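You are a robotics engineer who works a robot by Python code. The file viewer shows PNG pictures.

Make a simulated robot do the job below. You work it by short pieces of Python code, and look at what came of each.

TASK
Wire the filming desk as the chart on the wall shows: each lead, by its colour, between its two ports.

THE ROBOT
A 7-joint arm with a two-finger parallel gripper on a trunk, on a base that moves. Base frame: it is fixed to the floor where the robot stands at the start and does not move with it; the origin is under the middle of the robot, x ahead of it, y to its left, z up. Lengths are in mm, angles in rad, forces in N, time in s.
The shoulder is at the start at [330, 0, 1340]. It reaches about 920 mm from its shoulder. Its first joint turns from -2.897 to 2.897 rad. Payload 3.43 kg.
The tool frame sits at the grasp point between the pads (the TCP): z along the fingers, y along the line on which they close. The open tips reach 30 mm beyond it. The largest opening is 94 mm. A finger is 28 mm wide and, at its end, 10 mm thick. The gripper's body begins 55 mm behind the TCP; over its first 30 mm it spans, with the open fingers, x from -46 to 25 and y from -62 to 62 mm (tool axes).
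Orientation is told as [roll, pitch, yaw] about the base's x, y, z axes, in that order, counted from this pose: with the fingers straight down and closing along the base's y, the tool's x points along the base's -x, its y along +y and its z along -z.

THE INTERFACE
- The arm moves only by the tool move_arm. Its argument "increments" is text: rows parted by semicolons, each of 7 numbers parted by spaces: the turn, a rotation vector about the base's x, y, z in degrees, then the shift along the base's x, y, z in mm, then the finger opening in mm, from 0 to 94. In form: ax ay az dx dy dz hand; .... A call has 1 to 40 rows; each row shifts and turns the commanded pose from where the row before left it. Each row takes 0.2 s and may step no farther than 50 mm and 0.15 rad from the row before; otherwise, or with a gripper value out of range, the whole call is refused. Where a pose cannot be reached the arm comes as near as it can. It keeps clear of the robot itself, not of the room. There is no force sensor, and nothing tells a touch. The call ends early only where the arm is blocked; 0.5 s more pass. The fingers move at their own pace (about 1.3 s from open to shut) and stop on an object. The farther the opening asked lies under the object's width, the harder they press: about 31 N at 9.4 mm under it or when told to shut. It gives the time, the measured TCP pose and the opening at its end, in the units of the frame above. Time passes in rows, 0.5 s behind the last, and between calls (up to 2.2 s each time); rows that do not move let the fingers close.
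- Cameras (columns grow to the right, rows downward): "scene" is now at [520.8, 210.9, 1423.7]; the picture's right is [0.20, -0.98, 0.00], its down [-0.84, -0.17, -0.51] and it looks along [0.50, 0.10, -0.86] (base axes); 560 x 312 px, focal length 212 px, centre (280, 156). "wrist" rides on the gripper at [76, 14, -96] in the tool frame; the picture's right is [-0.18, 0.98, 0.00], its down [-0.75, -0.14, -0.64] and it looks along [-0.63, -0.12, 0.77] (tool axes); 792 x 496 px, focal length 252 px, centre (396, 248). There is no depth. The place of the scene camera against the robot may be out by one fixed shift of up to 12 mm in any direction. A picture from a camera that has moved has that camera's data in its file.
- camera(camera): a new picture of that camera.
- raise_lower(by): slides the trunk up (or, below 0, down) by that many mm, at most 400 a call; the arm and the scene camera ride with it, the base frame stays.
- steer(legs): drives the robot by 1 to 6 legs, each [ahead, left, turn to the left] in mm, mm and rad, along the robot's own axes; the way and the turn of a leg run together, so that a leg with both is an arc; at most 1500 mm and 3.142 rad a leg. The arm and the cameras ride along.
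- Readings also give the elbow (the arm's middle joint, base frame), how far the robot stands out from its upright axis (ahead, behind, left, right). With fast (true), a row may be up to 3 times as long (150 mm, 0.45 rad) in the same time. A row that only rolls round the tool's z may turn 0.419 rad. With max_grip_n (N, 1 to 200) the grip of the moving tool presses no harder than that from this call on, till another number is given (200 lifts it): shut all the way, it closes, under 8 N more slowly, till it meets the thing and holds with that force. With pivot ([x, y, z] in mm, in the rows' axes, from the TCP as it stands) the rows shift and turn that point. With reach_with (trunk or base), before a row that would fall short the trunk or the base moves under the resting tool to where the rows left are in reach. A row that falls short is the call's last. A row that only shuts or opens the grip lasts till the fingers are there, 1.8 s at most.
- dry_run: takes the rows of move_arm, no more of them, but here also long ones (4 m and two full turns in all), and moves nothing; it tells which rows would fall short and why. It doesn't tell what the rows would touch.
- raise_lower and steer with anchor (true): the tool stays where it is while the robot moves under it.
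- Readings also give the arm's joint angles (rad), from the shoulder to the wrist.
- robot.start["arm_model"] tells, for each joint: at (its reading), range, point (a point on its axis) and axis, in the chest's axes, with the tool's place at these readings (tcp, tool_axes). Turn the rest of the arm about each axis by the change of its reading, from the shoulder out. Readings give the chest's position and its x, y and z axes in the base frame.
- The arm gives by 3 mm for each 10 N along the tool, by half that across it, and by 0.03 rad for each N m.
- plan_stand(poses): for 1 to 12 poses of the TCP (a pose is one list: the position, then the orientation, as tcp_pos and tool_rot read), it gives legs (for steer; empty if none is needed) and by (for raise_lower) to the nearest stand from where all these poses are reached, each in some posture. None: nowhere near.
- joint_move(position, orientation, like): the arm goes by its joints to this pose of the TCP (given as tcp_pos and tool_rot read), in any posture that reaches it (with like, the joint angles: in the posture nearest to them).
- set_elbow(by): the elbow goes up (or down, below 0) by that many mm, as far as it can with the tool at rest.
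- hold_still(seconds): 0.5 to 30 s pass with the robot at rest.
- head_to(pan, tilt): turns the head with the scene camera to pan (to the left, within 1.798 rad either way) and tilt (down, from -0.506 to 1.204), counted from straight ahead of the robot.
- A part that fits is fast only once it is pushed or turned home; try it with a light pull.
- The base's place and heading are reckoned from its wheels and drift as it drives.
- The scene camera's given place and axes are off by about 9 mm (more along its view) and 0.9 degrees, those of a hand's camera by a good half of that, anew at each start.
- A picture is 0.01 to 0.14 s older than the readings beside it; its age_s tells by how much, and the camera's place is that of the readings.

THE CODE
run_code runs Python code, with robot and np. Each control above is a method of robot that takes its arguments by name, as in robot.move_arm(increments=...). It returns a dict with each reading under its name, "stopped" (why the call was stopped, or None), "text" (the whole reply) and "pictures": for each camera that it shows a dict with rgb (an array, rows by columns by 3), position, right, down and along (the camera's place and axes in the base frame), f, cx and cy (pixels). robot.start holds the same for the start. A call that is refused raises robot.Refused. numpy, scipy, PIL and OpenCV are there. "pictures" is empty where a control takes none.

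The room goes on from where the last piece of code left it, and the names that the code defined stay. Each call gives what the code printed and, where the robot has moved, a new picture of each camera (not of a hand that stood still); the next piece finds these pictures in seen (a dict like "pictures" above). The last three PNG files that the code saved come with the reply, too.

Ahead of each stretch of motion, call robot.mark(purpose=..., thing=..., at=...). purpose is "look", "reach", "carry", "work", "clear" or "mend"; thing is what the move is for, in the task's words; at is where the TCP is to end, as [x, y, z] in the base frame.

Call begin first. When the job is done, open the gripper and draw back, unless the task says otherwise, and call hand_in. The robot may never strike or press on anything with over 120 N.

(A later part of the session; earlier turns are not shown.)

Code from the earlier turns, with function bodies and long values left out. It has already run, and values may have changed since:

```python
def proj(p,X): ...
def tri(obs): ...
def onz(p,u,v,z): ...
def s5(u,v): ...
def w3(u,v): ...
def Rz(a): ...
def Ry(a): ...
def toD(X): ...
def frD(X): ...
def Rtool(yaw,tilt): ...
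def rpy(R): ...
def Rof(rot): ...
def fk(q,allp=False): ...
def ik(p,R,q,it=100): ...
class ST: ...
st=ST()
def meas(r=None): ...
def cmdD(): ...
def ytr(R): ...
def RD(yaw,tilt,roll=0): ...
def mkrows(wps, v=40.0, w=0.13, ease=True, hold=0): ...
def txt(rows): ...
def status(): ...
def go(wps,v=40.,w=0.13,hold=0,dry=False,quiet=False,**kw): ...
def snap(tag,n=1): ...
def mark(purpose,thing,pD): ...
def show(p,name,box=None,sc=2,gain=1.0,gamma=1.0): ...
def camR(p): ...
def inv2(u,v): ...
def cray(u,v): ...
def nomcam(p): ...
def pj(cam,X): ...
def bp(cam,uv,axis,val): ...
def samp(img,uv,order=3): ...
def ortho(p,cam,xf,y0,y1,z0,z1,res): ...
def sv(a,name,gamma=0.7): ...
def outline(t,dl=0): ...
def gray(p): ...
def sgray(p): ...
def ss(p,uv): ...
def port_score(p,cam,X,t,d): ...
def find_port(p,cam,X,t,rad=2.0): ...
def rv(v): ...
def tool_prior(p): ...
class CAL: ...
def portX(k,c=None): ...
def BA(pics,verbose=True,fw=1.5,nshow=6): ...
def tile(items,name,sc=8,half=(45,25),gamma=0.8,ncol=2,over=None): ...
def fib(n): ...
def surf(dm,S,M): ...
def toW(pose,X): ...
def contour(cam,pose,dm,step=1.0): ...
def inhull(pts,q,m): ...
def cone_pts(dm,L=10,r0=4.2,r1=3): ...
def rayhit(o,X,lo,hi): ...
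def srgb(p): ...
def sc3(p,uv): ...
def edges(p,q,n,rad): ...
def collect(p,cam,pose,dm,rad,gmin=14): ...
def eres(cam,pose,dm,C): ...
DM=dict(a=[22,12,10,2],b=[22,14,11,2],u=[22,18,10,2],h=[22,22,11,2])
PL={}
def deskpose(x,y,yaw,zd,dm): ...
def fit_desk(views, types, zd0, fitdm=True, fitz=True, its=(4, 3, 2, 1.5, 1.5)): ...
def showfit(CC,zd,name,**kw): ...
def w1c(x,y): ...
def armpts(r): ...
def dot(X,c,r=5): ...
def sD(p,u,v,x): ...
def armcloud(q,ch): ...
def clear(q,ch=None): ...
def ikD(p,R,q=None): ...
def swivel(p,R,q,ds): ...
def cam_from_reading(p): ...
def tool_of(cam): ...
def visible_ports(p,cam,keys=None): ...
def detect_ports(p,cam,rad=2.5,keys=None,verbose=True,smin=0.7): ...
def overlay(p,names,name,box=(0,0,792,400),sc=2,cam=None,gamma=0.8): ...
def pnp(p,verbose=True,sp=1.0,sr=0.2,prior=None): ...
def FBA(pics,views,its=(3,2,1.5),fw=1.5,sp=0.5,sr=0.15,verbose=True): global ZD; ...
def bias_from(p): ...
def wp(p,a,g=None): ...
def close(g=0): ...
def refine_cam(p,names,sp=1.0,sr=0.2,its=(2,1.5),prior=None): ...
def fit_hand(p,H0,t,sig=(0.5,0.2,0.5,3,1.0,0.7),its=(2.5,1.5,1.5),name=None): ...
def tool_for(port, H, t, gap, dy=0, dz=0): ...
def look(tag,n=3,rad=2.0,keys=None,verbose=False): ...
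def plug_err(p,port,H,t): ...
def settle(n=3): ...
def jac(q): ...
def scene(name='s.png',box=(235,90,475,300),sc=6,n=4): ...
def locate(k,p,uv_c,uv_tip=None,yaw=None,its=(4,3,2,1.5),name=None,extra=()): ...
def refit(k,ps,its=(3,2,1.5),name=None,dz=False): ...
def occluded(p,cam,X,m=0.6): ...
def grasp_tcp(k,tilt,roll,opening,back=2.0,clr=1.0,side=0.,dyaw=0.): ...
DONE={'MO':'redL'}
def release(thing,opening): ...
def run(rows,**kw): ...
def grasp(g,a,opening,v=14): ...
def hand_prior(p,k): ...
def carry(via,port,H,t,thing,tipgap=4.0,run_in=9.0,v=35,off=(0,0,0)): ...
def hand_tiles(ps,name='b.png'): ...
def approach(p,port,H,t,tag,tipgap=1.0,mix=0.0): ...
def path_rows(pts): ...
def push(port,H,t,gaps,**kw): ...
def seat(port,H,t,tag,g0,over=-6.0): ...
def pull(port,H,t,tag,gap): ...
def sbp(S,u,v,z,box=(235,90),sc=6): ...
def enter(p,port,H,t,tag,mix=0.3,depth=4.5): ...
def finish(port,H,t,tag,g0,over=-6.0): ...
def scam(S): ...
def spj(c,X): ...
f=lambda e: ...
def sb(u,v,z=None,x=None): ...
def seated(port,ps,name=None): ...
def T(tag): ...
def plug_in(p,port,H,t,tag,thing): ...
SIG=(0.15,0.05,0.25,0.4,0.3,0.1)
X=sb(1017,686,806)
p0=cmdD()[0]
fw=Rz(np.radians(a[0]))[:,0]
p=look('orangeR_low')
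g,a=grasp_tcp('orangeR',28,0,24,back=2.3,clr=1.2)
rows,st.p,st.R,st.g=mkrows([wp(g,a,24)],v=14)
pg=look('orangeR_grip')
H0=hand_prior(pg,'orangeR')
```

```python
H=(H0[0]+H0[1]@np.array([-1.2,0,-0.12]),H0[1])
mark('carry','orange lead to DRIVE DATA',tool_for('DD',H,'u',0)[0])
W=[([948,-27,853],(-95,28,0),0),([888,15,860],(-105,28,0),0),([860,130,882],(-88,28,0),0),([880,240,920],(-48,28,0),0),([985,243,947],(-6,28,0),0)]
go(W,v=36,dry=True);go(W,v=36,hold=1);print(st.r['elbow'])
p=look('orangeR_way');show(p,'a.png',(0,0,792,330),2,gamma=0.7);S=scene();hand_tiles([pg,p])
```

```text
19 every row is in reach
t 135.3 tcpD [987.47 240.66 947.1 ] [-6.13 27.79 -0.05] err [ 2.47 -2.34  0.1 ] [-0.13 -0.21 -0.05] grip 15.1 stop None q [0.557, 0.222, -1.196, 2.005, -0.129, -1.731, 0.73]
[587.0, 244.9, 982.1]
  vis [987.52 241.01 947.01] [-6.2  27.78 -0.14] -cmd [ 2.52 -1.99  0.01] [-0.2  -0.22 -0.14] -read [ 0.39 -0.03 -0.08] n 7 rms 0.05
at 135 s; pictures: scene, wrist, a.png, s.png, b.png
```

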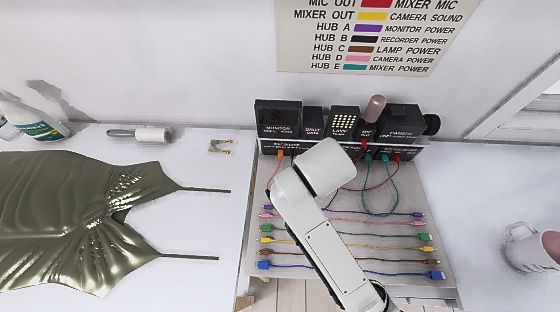

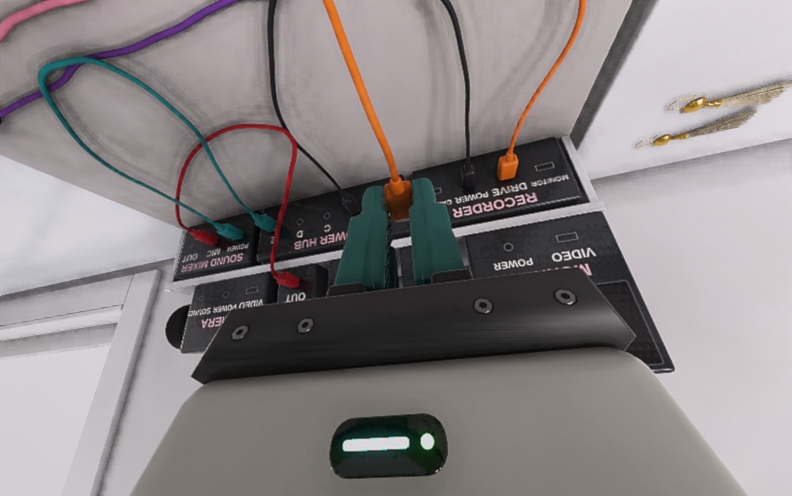

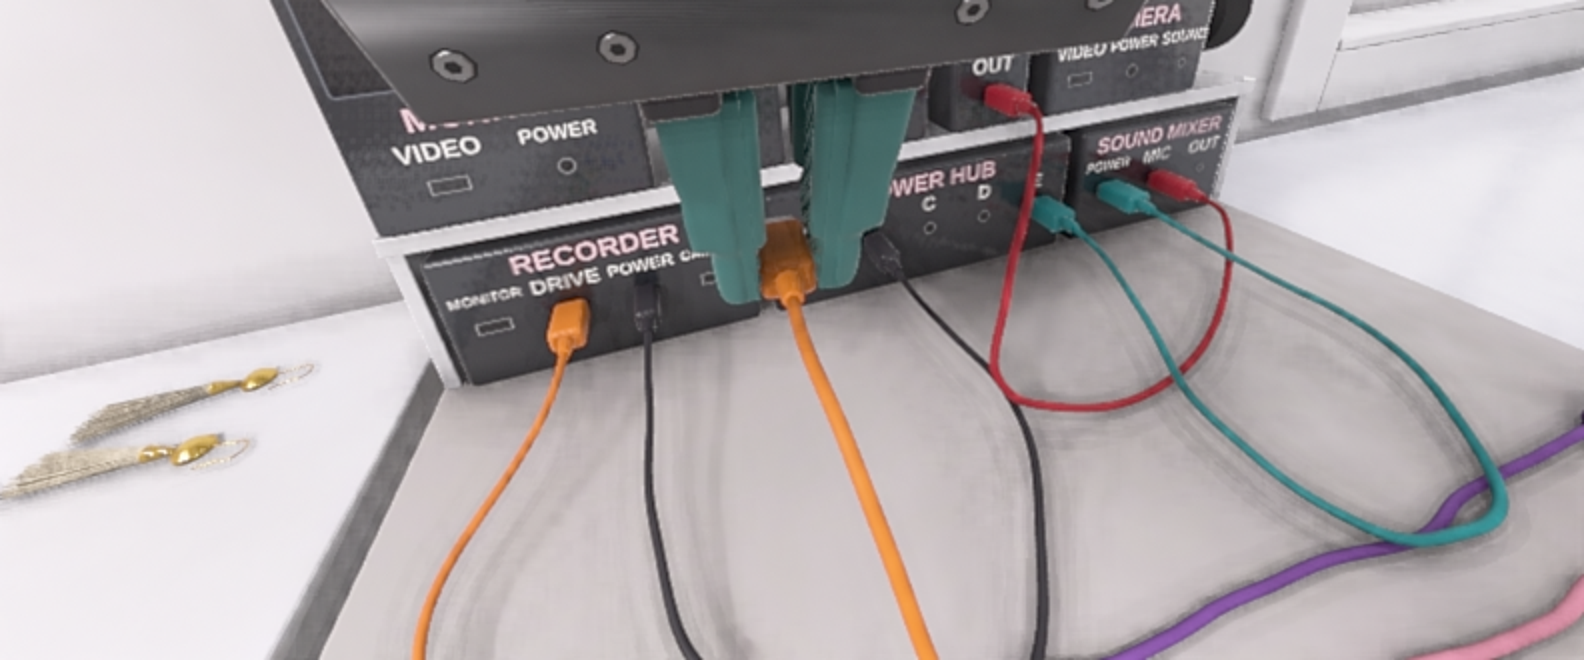

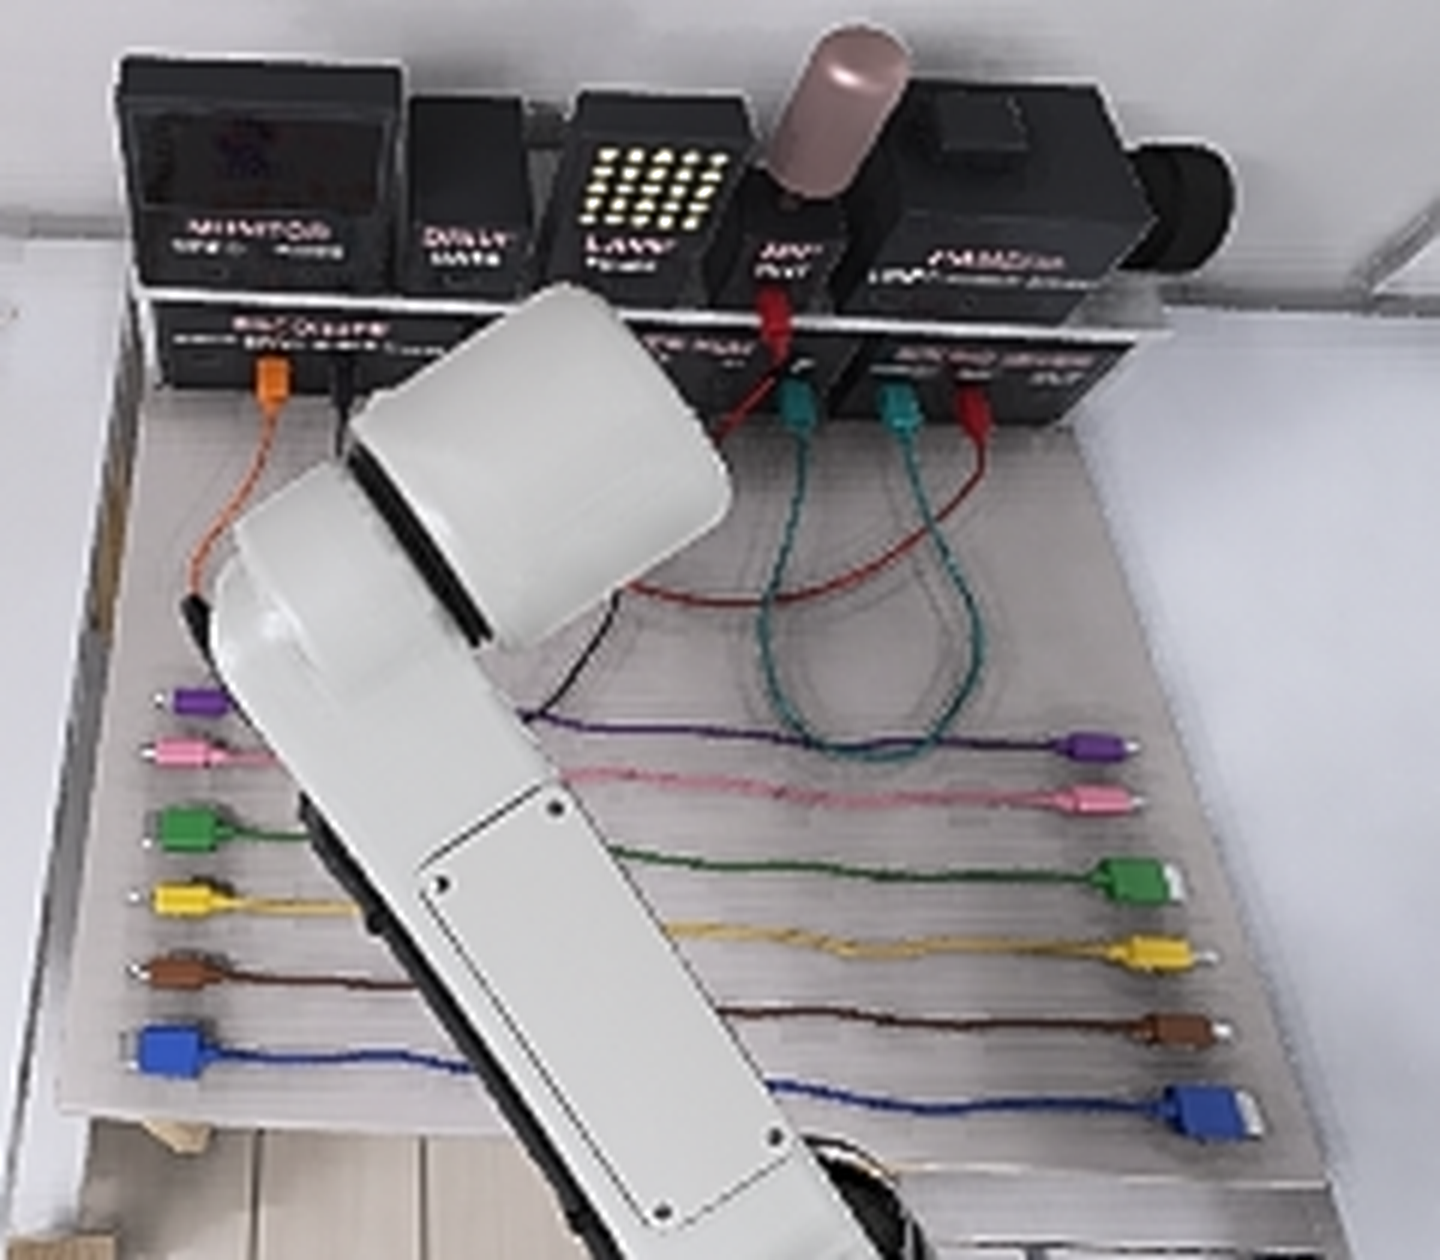

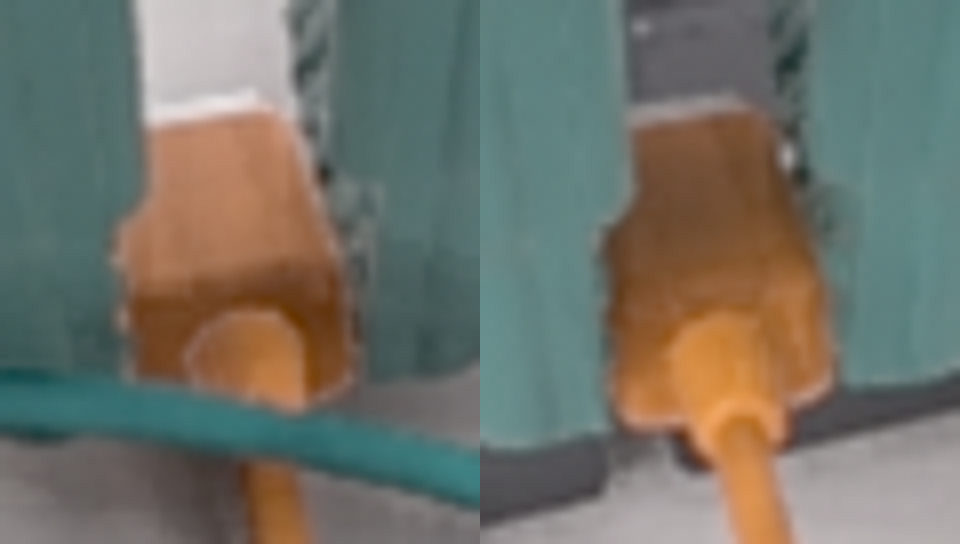

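```python
st.bp=np.array([1.4,-1.3,-0.4]);st.ba=np.array([-0.1,-0.15,0])
carry([],'DD',H,'u','orange lead to DRIVE DATA',tipgap=3.5,run_in=7,v=28)
p=look('orangeR_hov');plug_err(p,'DD',H,'u');hand_tiles([pg,p]);print(list(p['obs']),clear(st.r['joint angles']))
fit_hand(p,H,'u',sig=(0.6,0.05,0.3,0.4,0.3,0.1),name='a.png')
```

```text
rows 9
t 137.2 tcpD [1078.82  238.45  942.7 ] [ 0.23 28.02 -0.05] err [ 1.11 -1.04 -2.73] [-0.01 -0.12 -0.05] grip 15.1 stop None q [0.447, 0.461, -1.098, 1.759, 0.106, -1.583, 0.703]
  vis [1079.04  237.54  942.8 ] [ 0.16 27.93 -0.13] -cmd [ 1.33 -1.94 -2.63] [-0.07 -0.21 -0.13] -read [ 0.48 -0.78 -0.14] n 11 rms 0.05
  DD: tip [-3.6  -0.69 -2.26] gap 12.60 yaw 0.03 pitch -0.06 roll -0.13
['MV', 'MP', 'LP', 'CV', 'CP', 'CS', 'RM', 'RC', 'HA', 'HC', 'HD'] (np.float64(49.7), array([1070.,  238., 1058.]), array([ 981.,  238., 1124.]), np.float64(997.0))
in hand: d [-0.51 -0.   -0.06 -0.02 -0.1  -0.  ] sd [0.32 0.04 0.23 0.39 0.3  0.1 ] n 61 rms 0.14
at 137 s; pictures: scene, wrist, b.png, a.png
```

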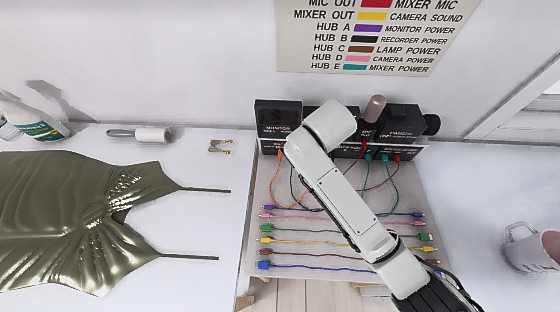

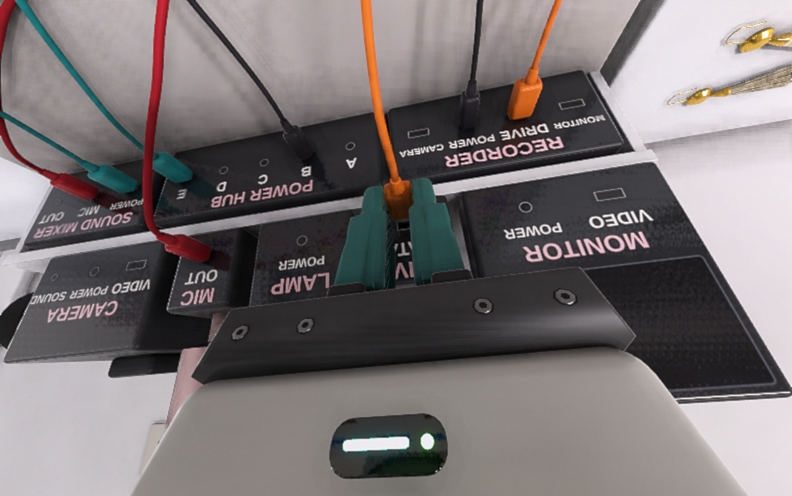

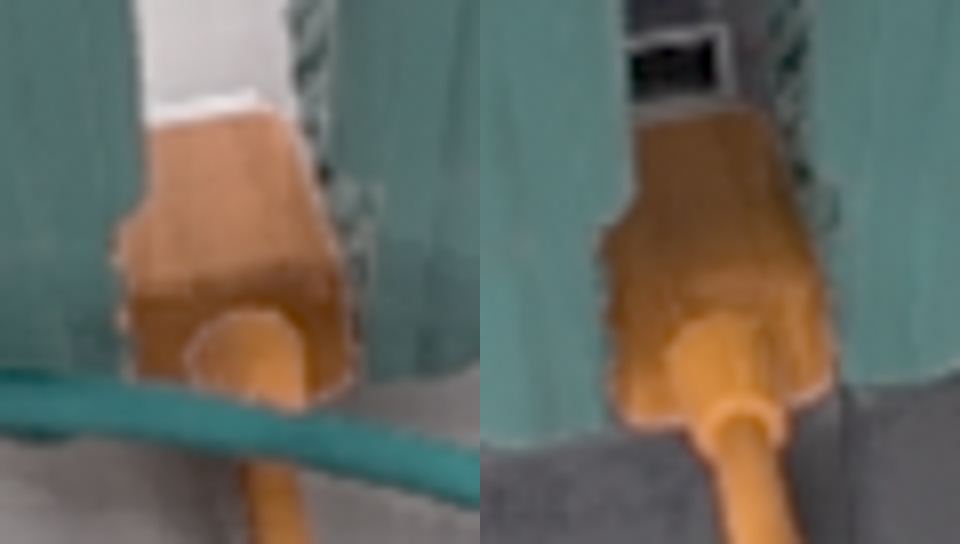

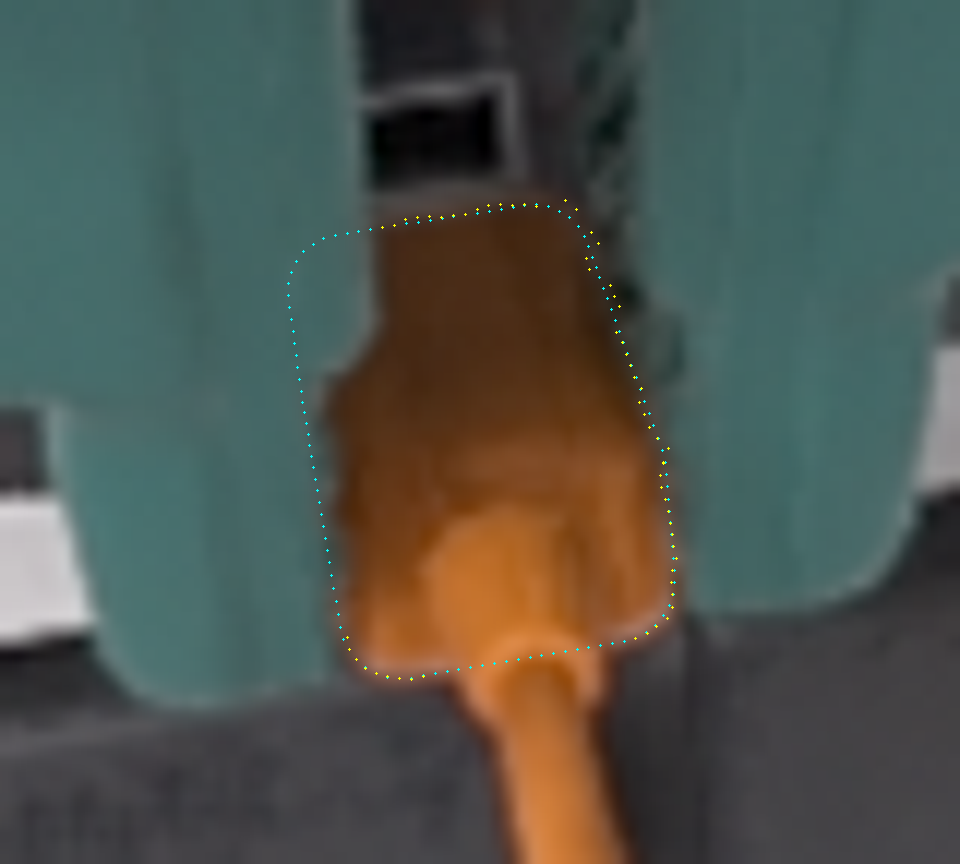

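```python
H=fit_hand(p,H,'u',sig=(0.6,0.05,0.3,0.4,0.3,0.1))
plug_in(p,'DD',H,'u','orangeR','orange lead into DRIVE DATA')
S=scene()
```

```text
in hand: d [-0.51 -0.   -0.06 -0.02 -0.1  -0.  ] sd [0.32 0.04 0.23 0.39 0.3  0.1 ] n 61 rms 0.14
  DD: tip [-4.11 -0.69 -2.28] gap 13.11 yaw 0.02 pitch 0.05 roll -0.15
t 138.1 tcpD [1081.81  237.22  946.3 ] [ 0.23 28.02 -0.05] err [ 1.5  -2.67 -0.66] [ 0.02 -0.07 -0.2 ] grip 15.1 stop None q [0.442, 0.469, -1.094, 1.756, 0.113, -1.583, 0.705]
  vis [1081.61  237.78  945.17] [ 0.17 27.96 -0.13] -cmd [ 1.3  -2.11 -1.78] [-0.04 -0.13 -0.28] -read [ 0.28  0.52 -0.91] n 11 rms 0.05
  DD: tip [-1.52 -0.45  0.11] gap 10.52 yaw 0.04 pitch 0.08 roll -0.16
  DD: tip [-1.52 -0.45  0.11] gap 10.52 yaw 0.04 pitch 0.08 roll -0.16
t 139.4 tcpD [1085.11  239.42  944.6 ] [ 0.38 27.67  0.46] err [-1.25 -0.77 -2.31] [ 0.19 -0.36  0.2 ] grip 15.1 stop None q [0.433, 0.482, -1.084, 1.742, 0.133, -1.58, 0.709]
  vis [1085.61  238.67  945.23] [ 0.24 27.58  0.38] -cmd [-0.74 -1.52 -1.68] [ 0.06 -0.45  0.12] -read [ 0.32 -0.3  -0.  ] n 11 rms 0.06
  DD: tip [ 2.29  0.73 -0.06] gap 6.71 yaw 0.11 pitch -0.30 roll 0.36
t 140.5 tcpD [1092.84  240.37  944.2 ] [ 0.18 26.81  0.31] err [-4.02  0.15 -2.71] [-0.01 -1.22  0.05] grip 15.1 stop None q [0.412, 0.51, -1.07, 1.709, 0.157, -1.581, 0.714]
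  vis [1092.76  238.57  945.58] [ 0.14 26.78  0.21] -cmd [-4.1  -1.64 -1.33] [-0.04 -1.25 -0.05] -read [ 0.06 -0.99 -0.  ] n 11 rms 0.06
  DD: tip [ 9.03  0.47 -0.2 ] gap -0.04 yaw 0.01 pitch -1.10 roll 0.19
t 141.2 tcpD [1092.37  238.42  944.5 ] [ 0.24 28.02  0.4 ] err [ 3.18 -1.77 -2.41] [ 0.05 -0.01  0.15] grip 15.1 stop None q [0.422, 0.49, -1.075, 1.724, 0.134, -1.564, 0.709]
  vis [1092.17  238.45  945.01] [ 0.2  27.93  0.4 ] -cmd [ 2.98 -1.74 -1.91] [ 0.02 -0.1   0.14] -read [ 0.11 -0.03  0.38] n 11 rms 0.07
  DD: tip [ 9.03  0.48 -0.07] gap -0.03 yaw 0.07 pitch 0.05 roll 0.38
at 141 s; pictures: scene, wrist, b.png, s.png
```

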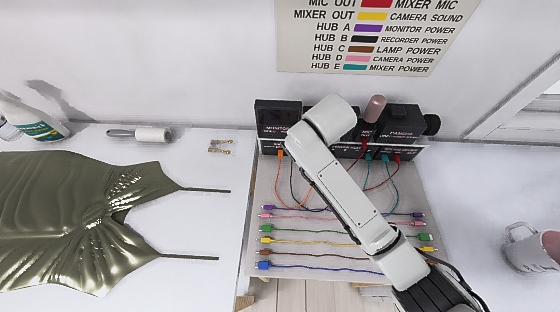

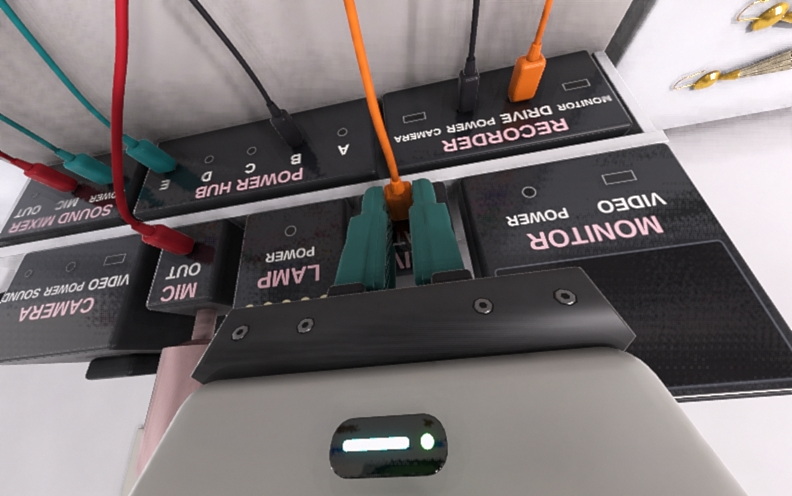

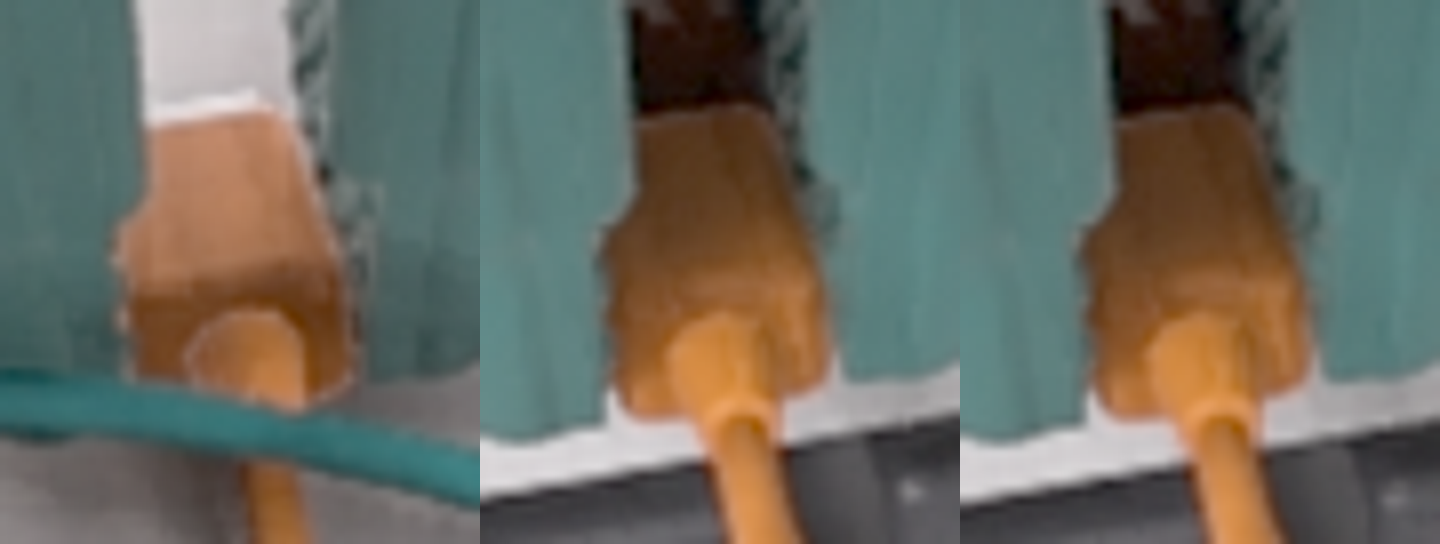

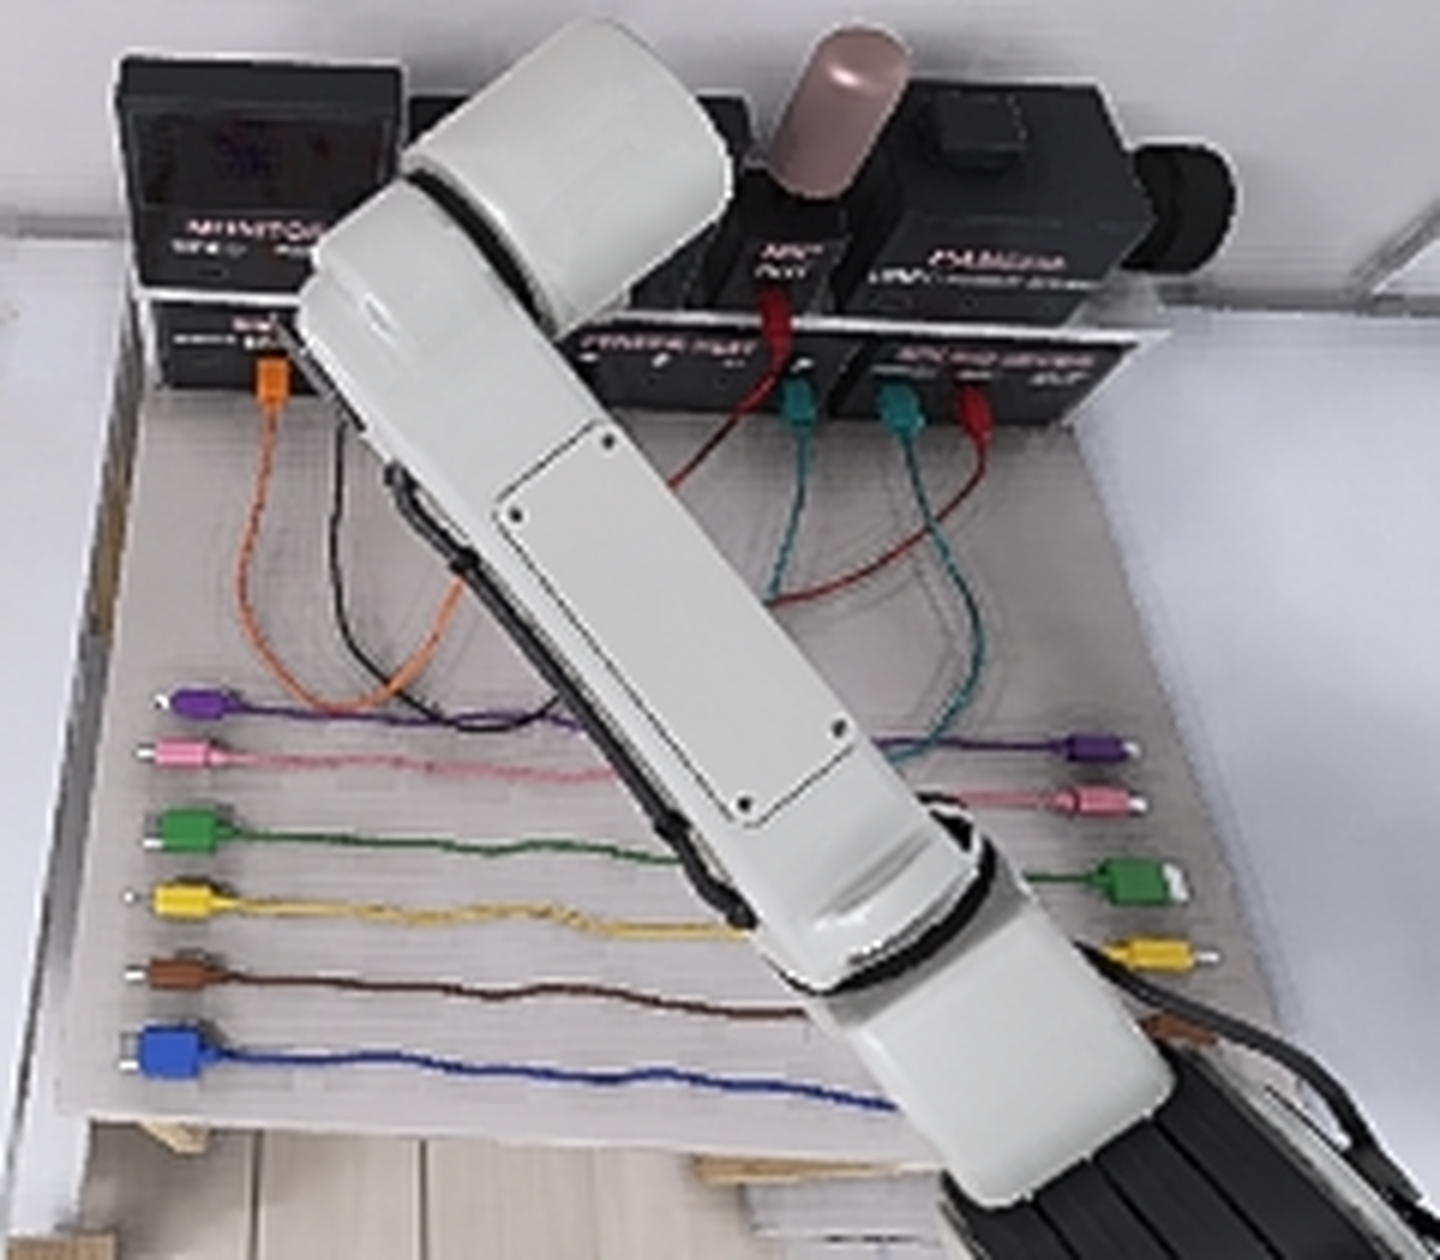

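```python
DONE['DD']='orangeR'
release('orange lead at DRIVE DATA',23)
st.bp=np.array([1.0,-1.6,-1.0]);st.ba=np.array([0,-0.15,0])
g,a=grasp_tcp('purpleL',30,0,19,side=-1.8);print(g,a)
mark('reach','purple lead, left plug',g)
p0=cmdD()[0]
W=[(p0+[-18,0,28],(0,28,0),23),([985,300,965],(30,30,0),19),([935,335,915],(78,30,0),19),wp(g+[0,-4,27],a,19)]
go(W,v=42,dry=True);go(W,v=42,hold=1)
print(clear(st.r['joint angles']),st.r['elbow'])
p=look('purpleL_pre');refit('purpleL',[p],its=(4,3,2,1.5),name='b.png');PL['pinkL']=np.array([911,366,90.]);overlay(p,['purpleL','pinkL'],'a.png',(100,0,700,320),2)
seated('RD',[T('orangeR_hov'),p],'c.png')
```

```text
t 142.2 tcpD [1089.8   238.82  945.8 ] [ 0.21 28.08  0.45] err [ 0.61 -1.37 -1.11] [0.03 0.05 0.2 ] grip 22.7 stop None q [0.426, 0.485, -1.077, 1.731, 0.129, -1.566, 0.707]
[935.06 342.61 833.53] [88.78 30.    0.  ]
16 every row is in reach
t 145.8 tcpD [936.15 339.86 860.2 ] [88.77 29.91 -0.1 ] err [ 2.09 -0.35 -1.33] [-0.   -0.24 -0.1 ] grip 18.5 stop None q [0.764, 0.305, -1.401, 1.862, 0.689, -1.525, -0.764]
(np.float64(130.4), array([ 990.,  245., 1041.]), array([ 934.,  237., 1038.]), np.float64(928.0)) [607.8, 215.0, 989.7]
  vis [936.01 338.52 860.58] [88.77 29.91 -0.17] -cmd [ 1.95 -1.69 -0.96] [-0.   -0.24 -0.17] -read [-0.38 -0.57  0.64] n 2 rms 0.02
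   purpleL [933.05 358.75  88.64   0.  ] [(82, 0.32)]
RD seated dx,dy,dz,roll,pitch,yaw [ 0.36  0.16 -0.14  2.71 -2.6  -3.38] [(110, 0.42), (138, 0.29)]
at 146 s; pictures: scene, wrist, b.png, a.png, c.png
```

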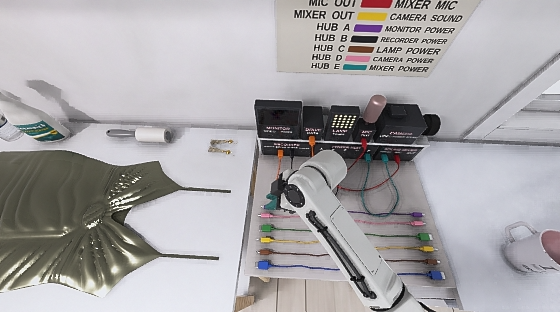

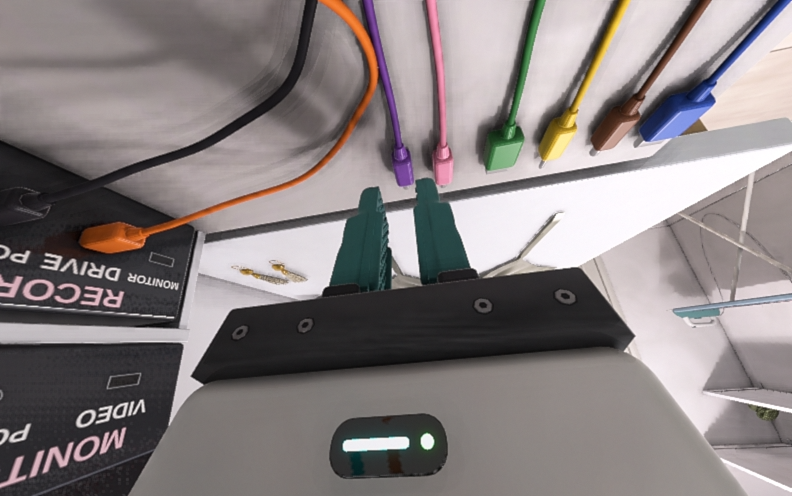

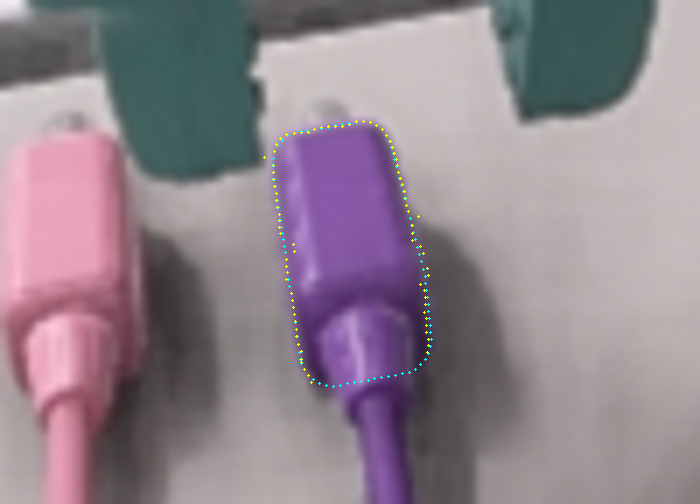

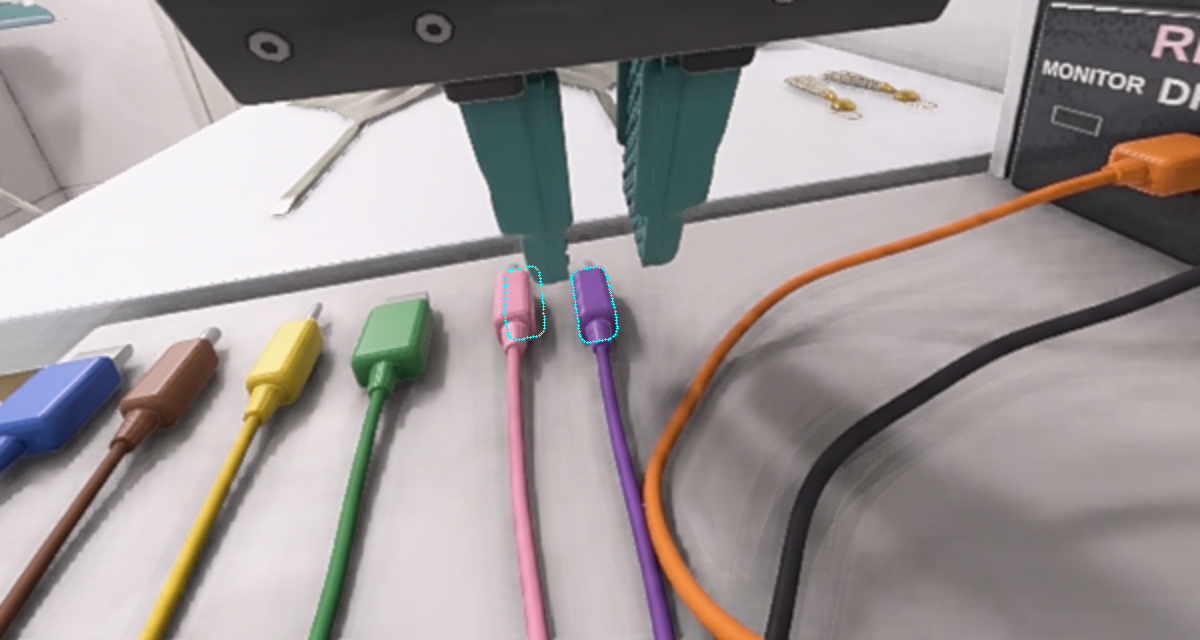

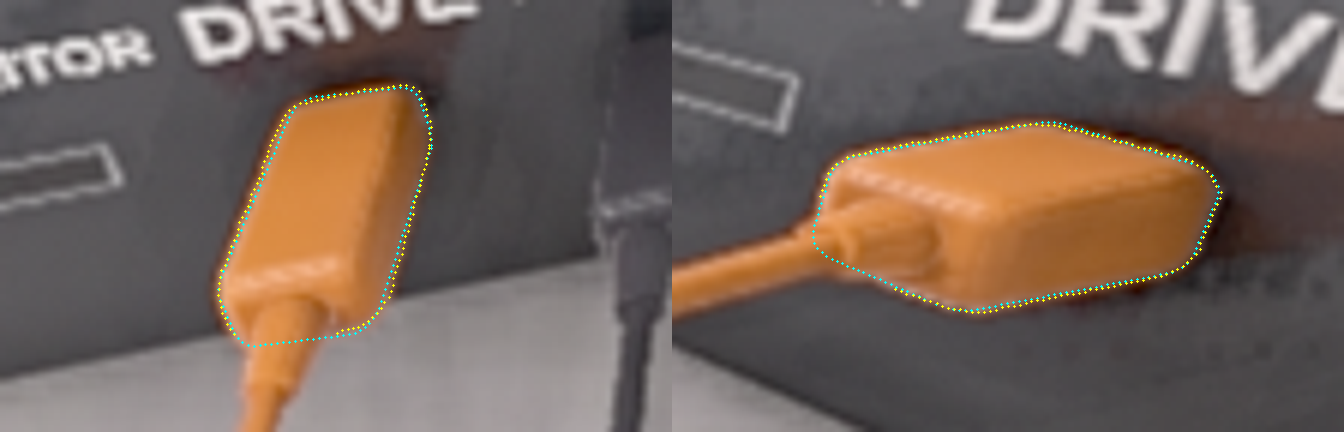

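```python
print(PL)
print(DM)
print(SIG)
print(DONE.keys() if hasattr(DONE,'keys') else DONE)
print(st.bp, st.ba, cmdD())
show(p,'a.png',None,1.5) if False else None
```

```text
{'redL': array([1057.65,  359.08,   90.43]), 'blackL': array([1026.62,  359.9 ,   89.85]), 'redR': array([1049.96, -108.68, -101.28]), 'blackR': array([1029.39,  -82.87,  -85.81]), 'tealR': array([996.26, -77.92, -86.98]), 'orangeR': array([962.46, -42.87, -92.07]), 'purpleR': array([934.37, -78.97, -87.62]), 'pinkR': array([910.03, -73.23, -93.02]), 'greenR': array([872.61, -78.96, -87.21]), 'yellowR': array([841.28, -79.2 , -89.47]), 'brownR': array([810.23, -79.11, -89.71]), 'tealL': array([995.59, 358.7 ,  90.61]), 'orangeL': array([964.52, 358.5 ,  91.02]), 'purpleL': array([933.05, 358.75,  88.64]), 'pinkL': array([911., 366.,  90.]), 'greenL': array([873.59, 359.12,  87.54]), 'yellowL': array([843. , 359.8,  90. ]), 'brownL': array([812. , 359.8,  90. ]), 'blueL': array([781. , 359.8,  90. ]), 'blueR': array([781. , -79.2, -90. ])}
{'a': array([25.5 , 11.6 , 11.65,  2.9 ]), 'b': array([25.5 , 11.6 , 11.65,  2.9 ]), 'u': array([25.5, 15.7, 11.7,  2.9]), 'h': array([25.5, 19.5, 11.7,  2.9])}
(0.15, 0.05, 0.25, 0.4, 0.3, 0.1)
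dict_keys(['MO', 'XM', 'RP', 'HB', 'XP', 'HE', 'RD', 'DD'])
[ 1.  -1.6 -1. ] [ 0.   -0.15  0.  ] (array([934.06, 340.21, 861.53]), array([[-0.02, -1.  ,  0.01],
       [-0.86,  0.02,  0.5 ],
       [-0.5 ,  0.  , -0.86]]))
at 146 s; pictures: none, as the robot has not moved
```

```python
S=scene()
show(p,'a.png',None,1.8,gamma=0.8)
```

```text
at 146 s; pictures: s.png, a.png
```

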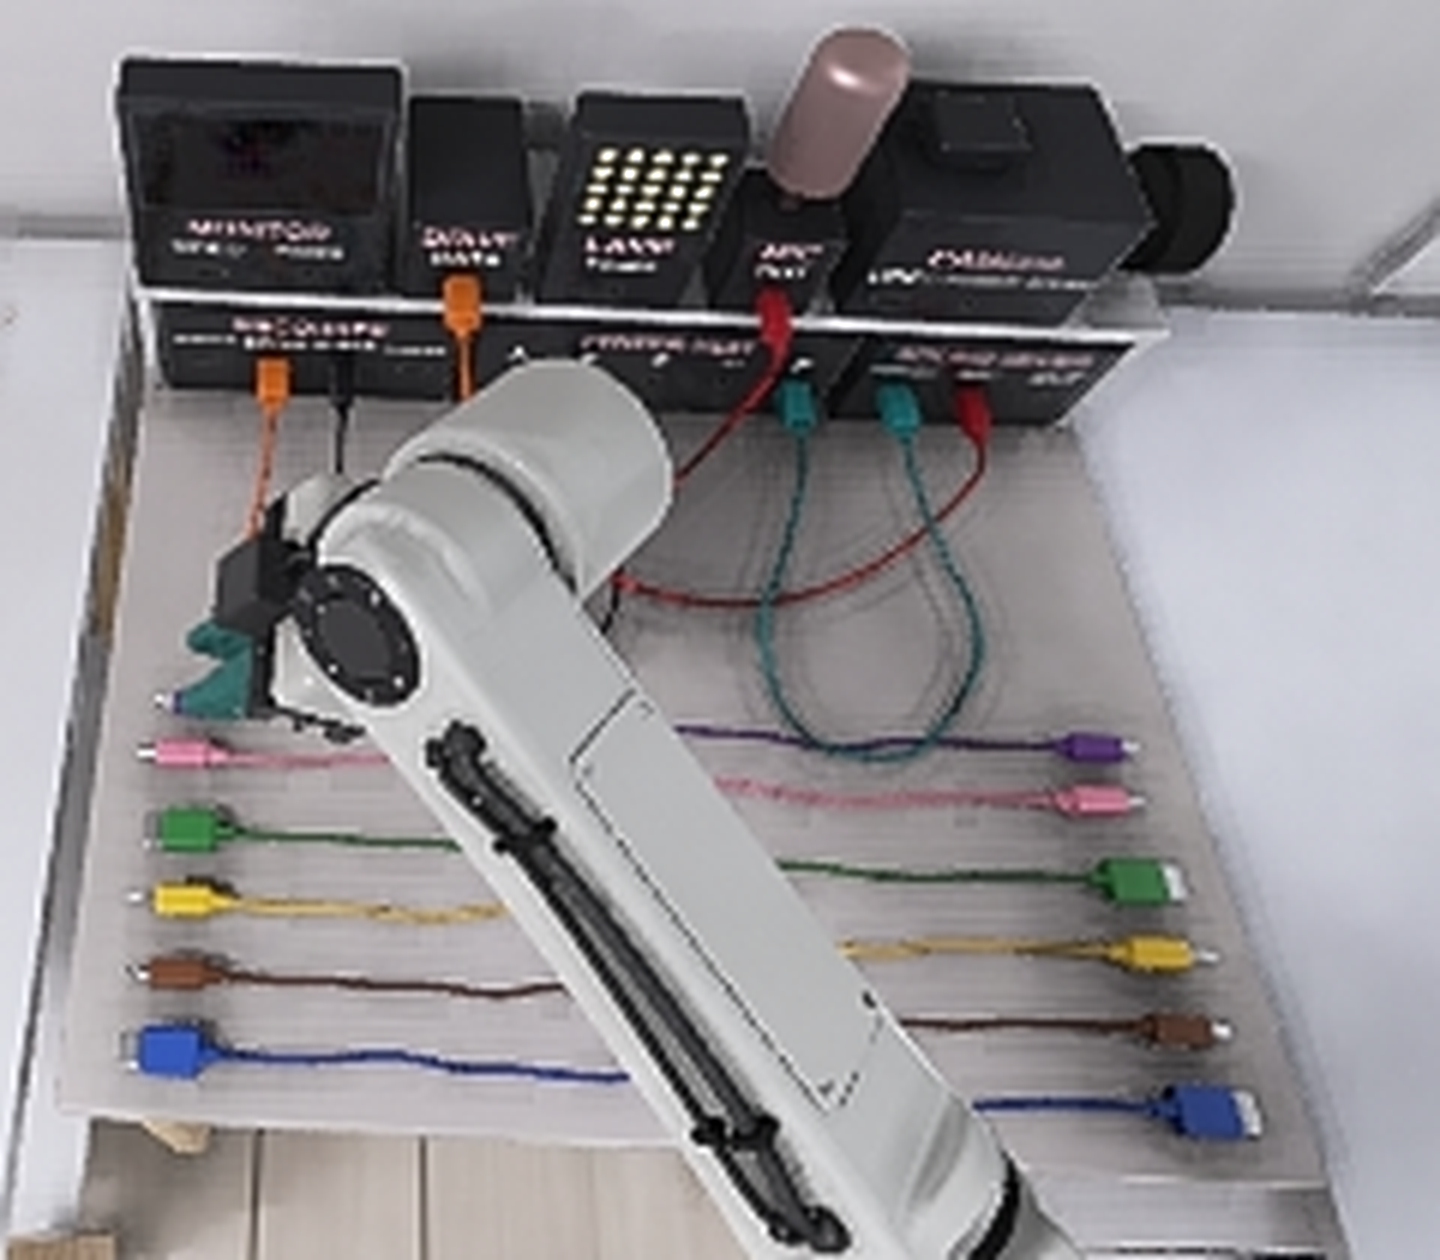

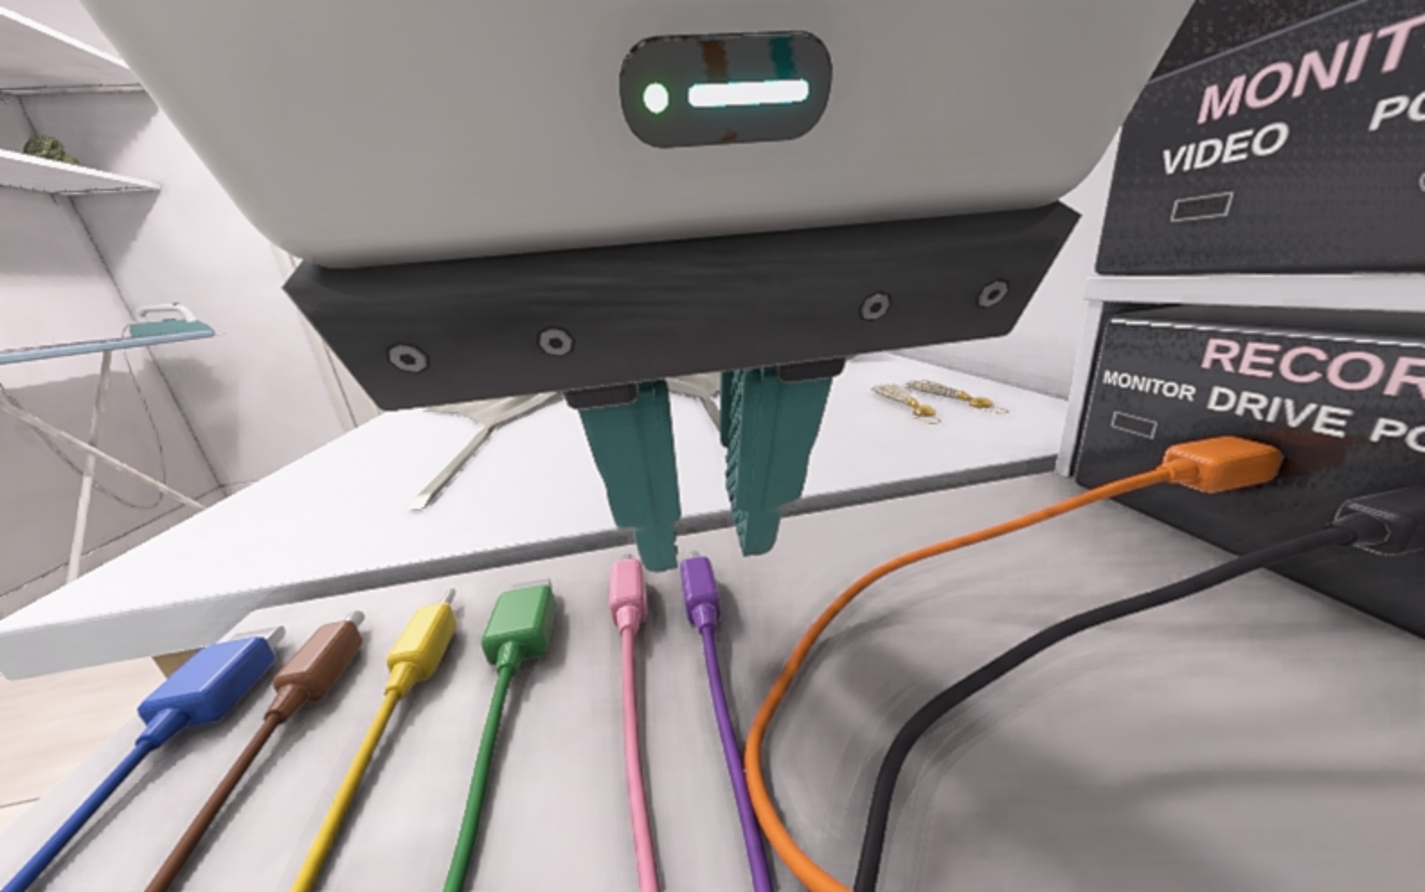

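```python
locate('pinkL',p,(792-627/1.8,496-585/1.8),yaw=90,name='b.png')
refit('purpleL',[p])
for k in ['greenL','yellowL','brownL','blueL']: refit(k,[p])
overlay(p,['pinkL','purpleL','greenL','yellowL','brownL','blueL'],'a.png',box=(340,60,740,240),sc=4)
seated('RD',[p])
```

```text
pinkL [907.7  365.38  90.93   0.  ] [(77, 0.28)]
   purpleL [933.06 358.76  88.61   0.  ] [(82, 0.32)]
   greenL [871.85 358.56  90.97  -0.  ] [(88, 0.25)]
   yellowL [841.12 361.39  85.3    0.  ] [(70, 0.5)]
   brownL [812.98 358.86  95.43   0.  ] [(61, 0.58)]
   blueL [778.97 358.49  91.11   0.  ] [(124, 0.36)]
RD seated dx,dy,dz,roll,pitch,yaw [-2.12 -1.27  0.78  2.39 -1.81 -2.23] [(138, 0.23)]
at 146 s; pictures: b.png, a.png
```

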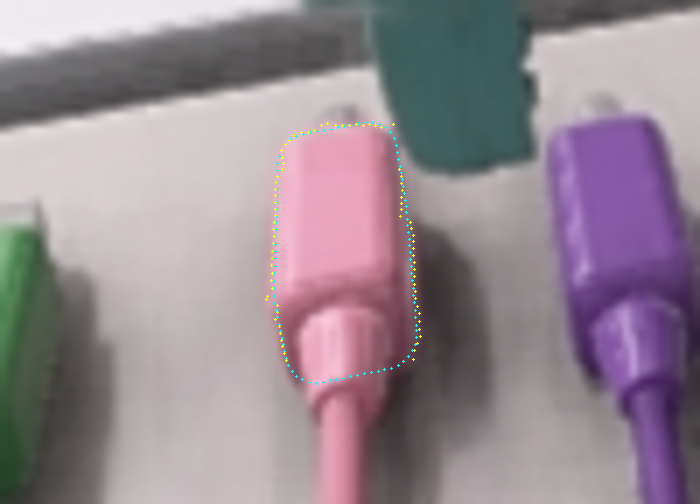

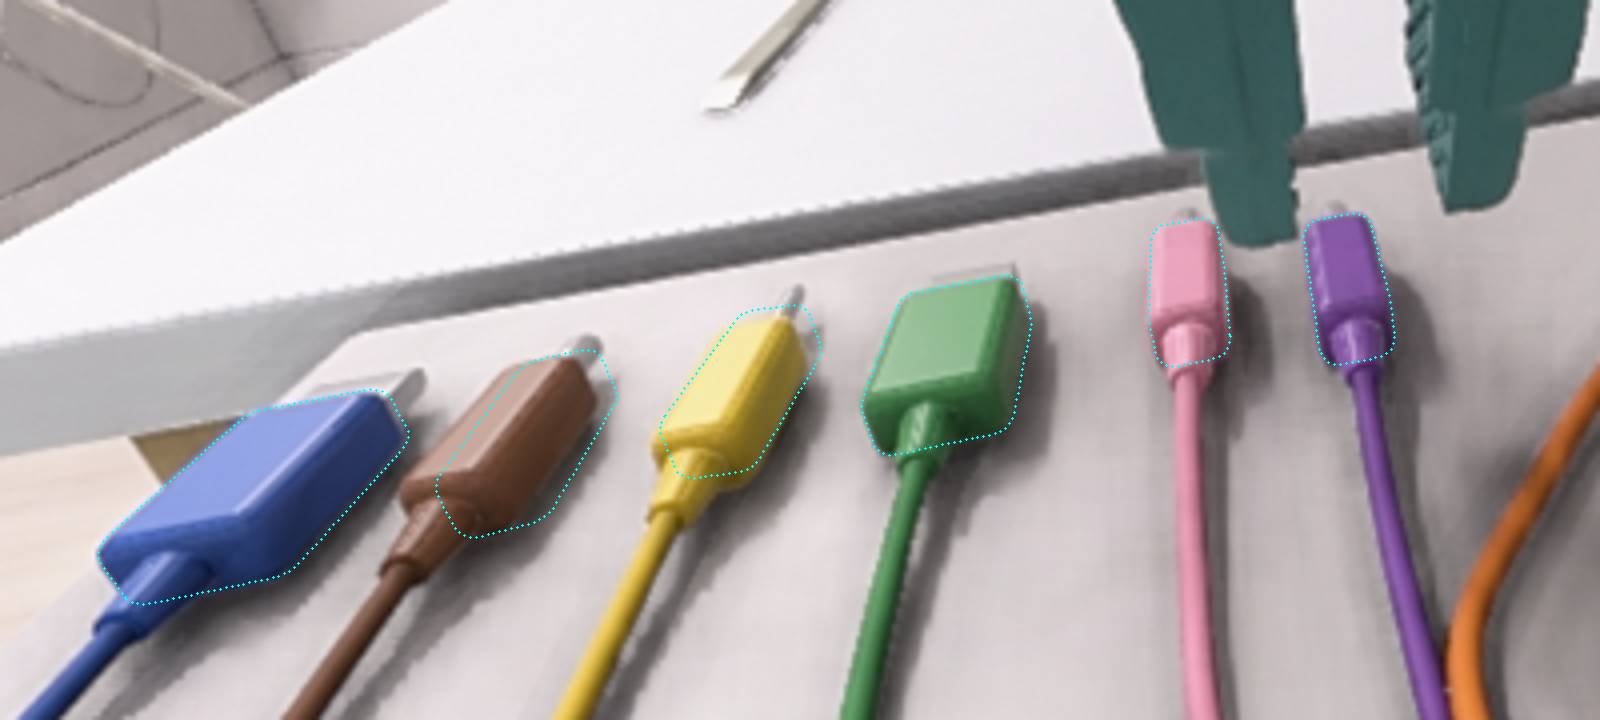

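```python
PL['yellowL']=np.array([841.,359.,90.]);PL['brownL']=np.array([810.,359.,90.])
st.bp=np.array([1.6,-1.6,-0.9])
g,a=grasp_tcp('purpleL',30,0,19,back=2.5,clr=1.3,side=-1.4);print(g,a)
mark('reach','purple lead, left plug',g)
grasp(g,a,19)
pg=look('purpleL_g');H0=hand_prior(pg,'purpleL');H=fit_hand(pg,H0,'b',sig=SIG,name='b.png')
show(pg,'a.png',None,1.8,gamma=0.8)
```

```text
[934.06 342.1  833.83] [88.61 30.    0.  ]
t 147.4 tcpD [934.4  342.44 832.8 ] [88.75 29.91 -0.05] err [ 1.94 -1.27 -1.93] [ 0.14 -0.24 -0.05] grip 10.9 stop None q [0.764, 0.281, -1.412, 1.792, 0.667, -1.466, -0.805]
  vis [934.46 341.81 833.2 ] [88.63 29.89 -0.08] -cmd [ 2.01 -1.89 -1.53] [ 0.02 -0.26 -0.08] -read [ 0.19 -0.37 -0.2 ] n 2 rms 0.02
  off-centre before closing 1.85 yaw diff 0.0
  finger front corner behind body front 2.8, low corner [-14.09   0.    -5.34]
in hand: d [ 0.01  0.   -0.06  0.07  0.06 -0.03] sd [0.14 0.04 0.12 0.4  0.3  0.1 ] n 45 rms 0.42
at 147 s; pictures: scene, wrist, b.png, a.png
```

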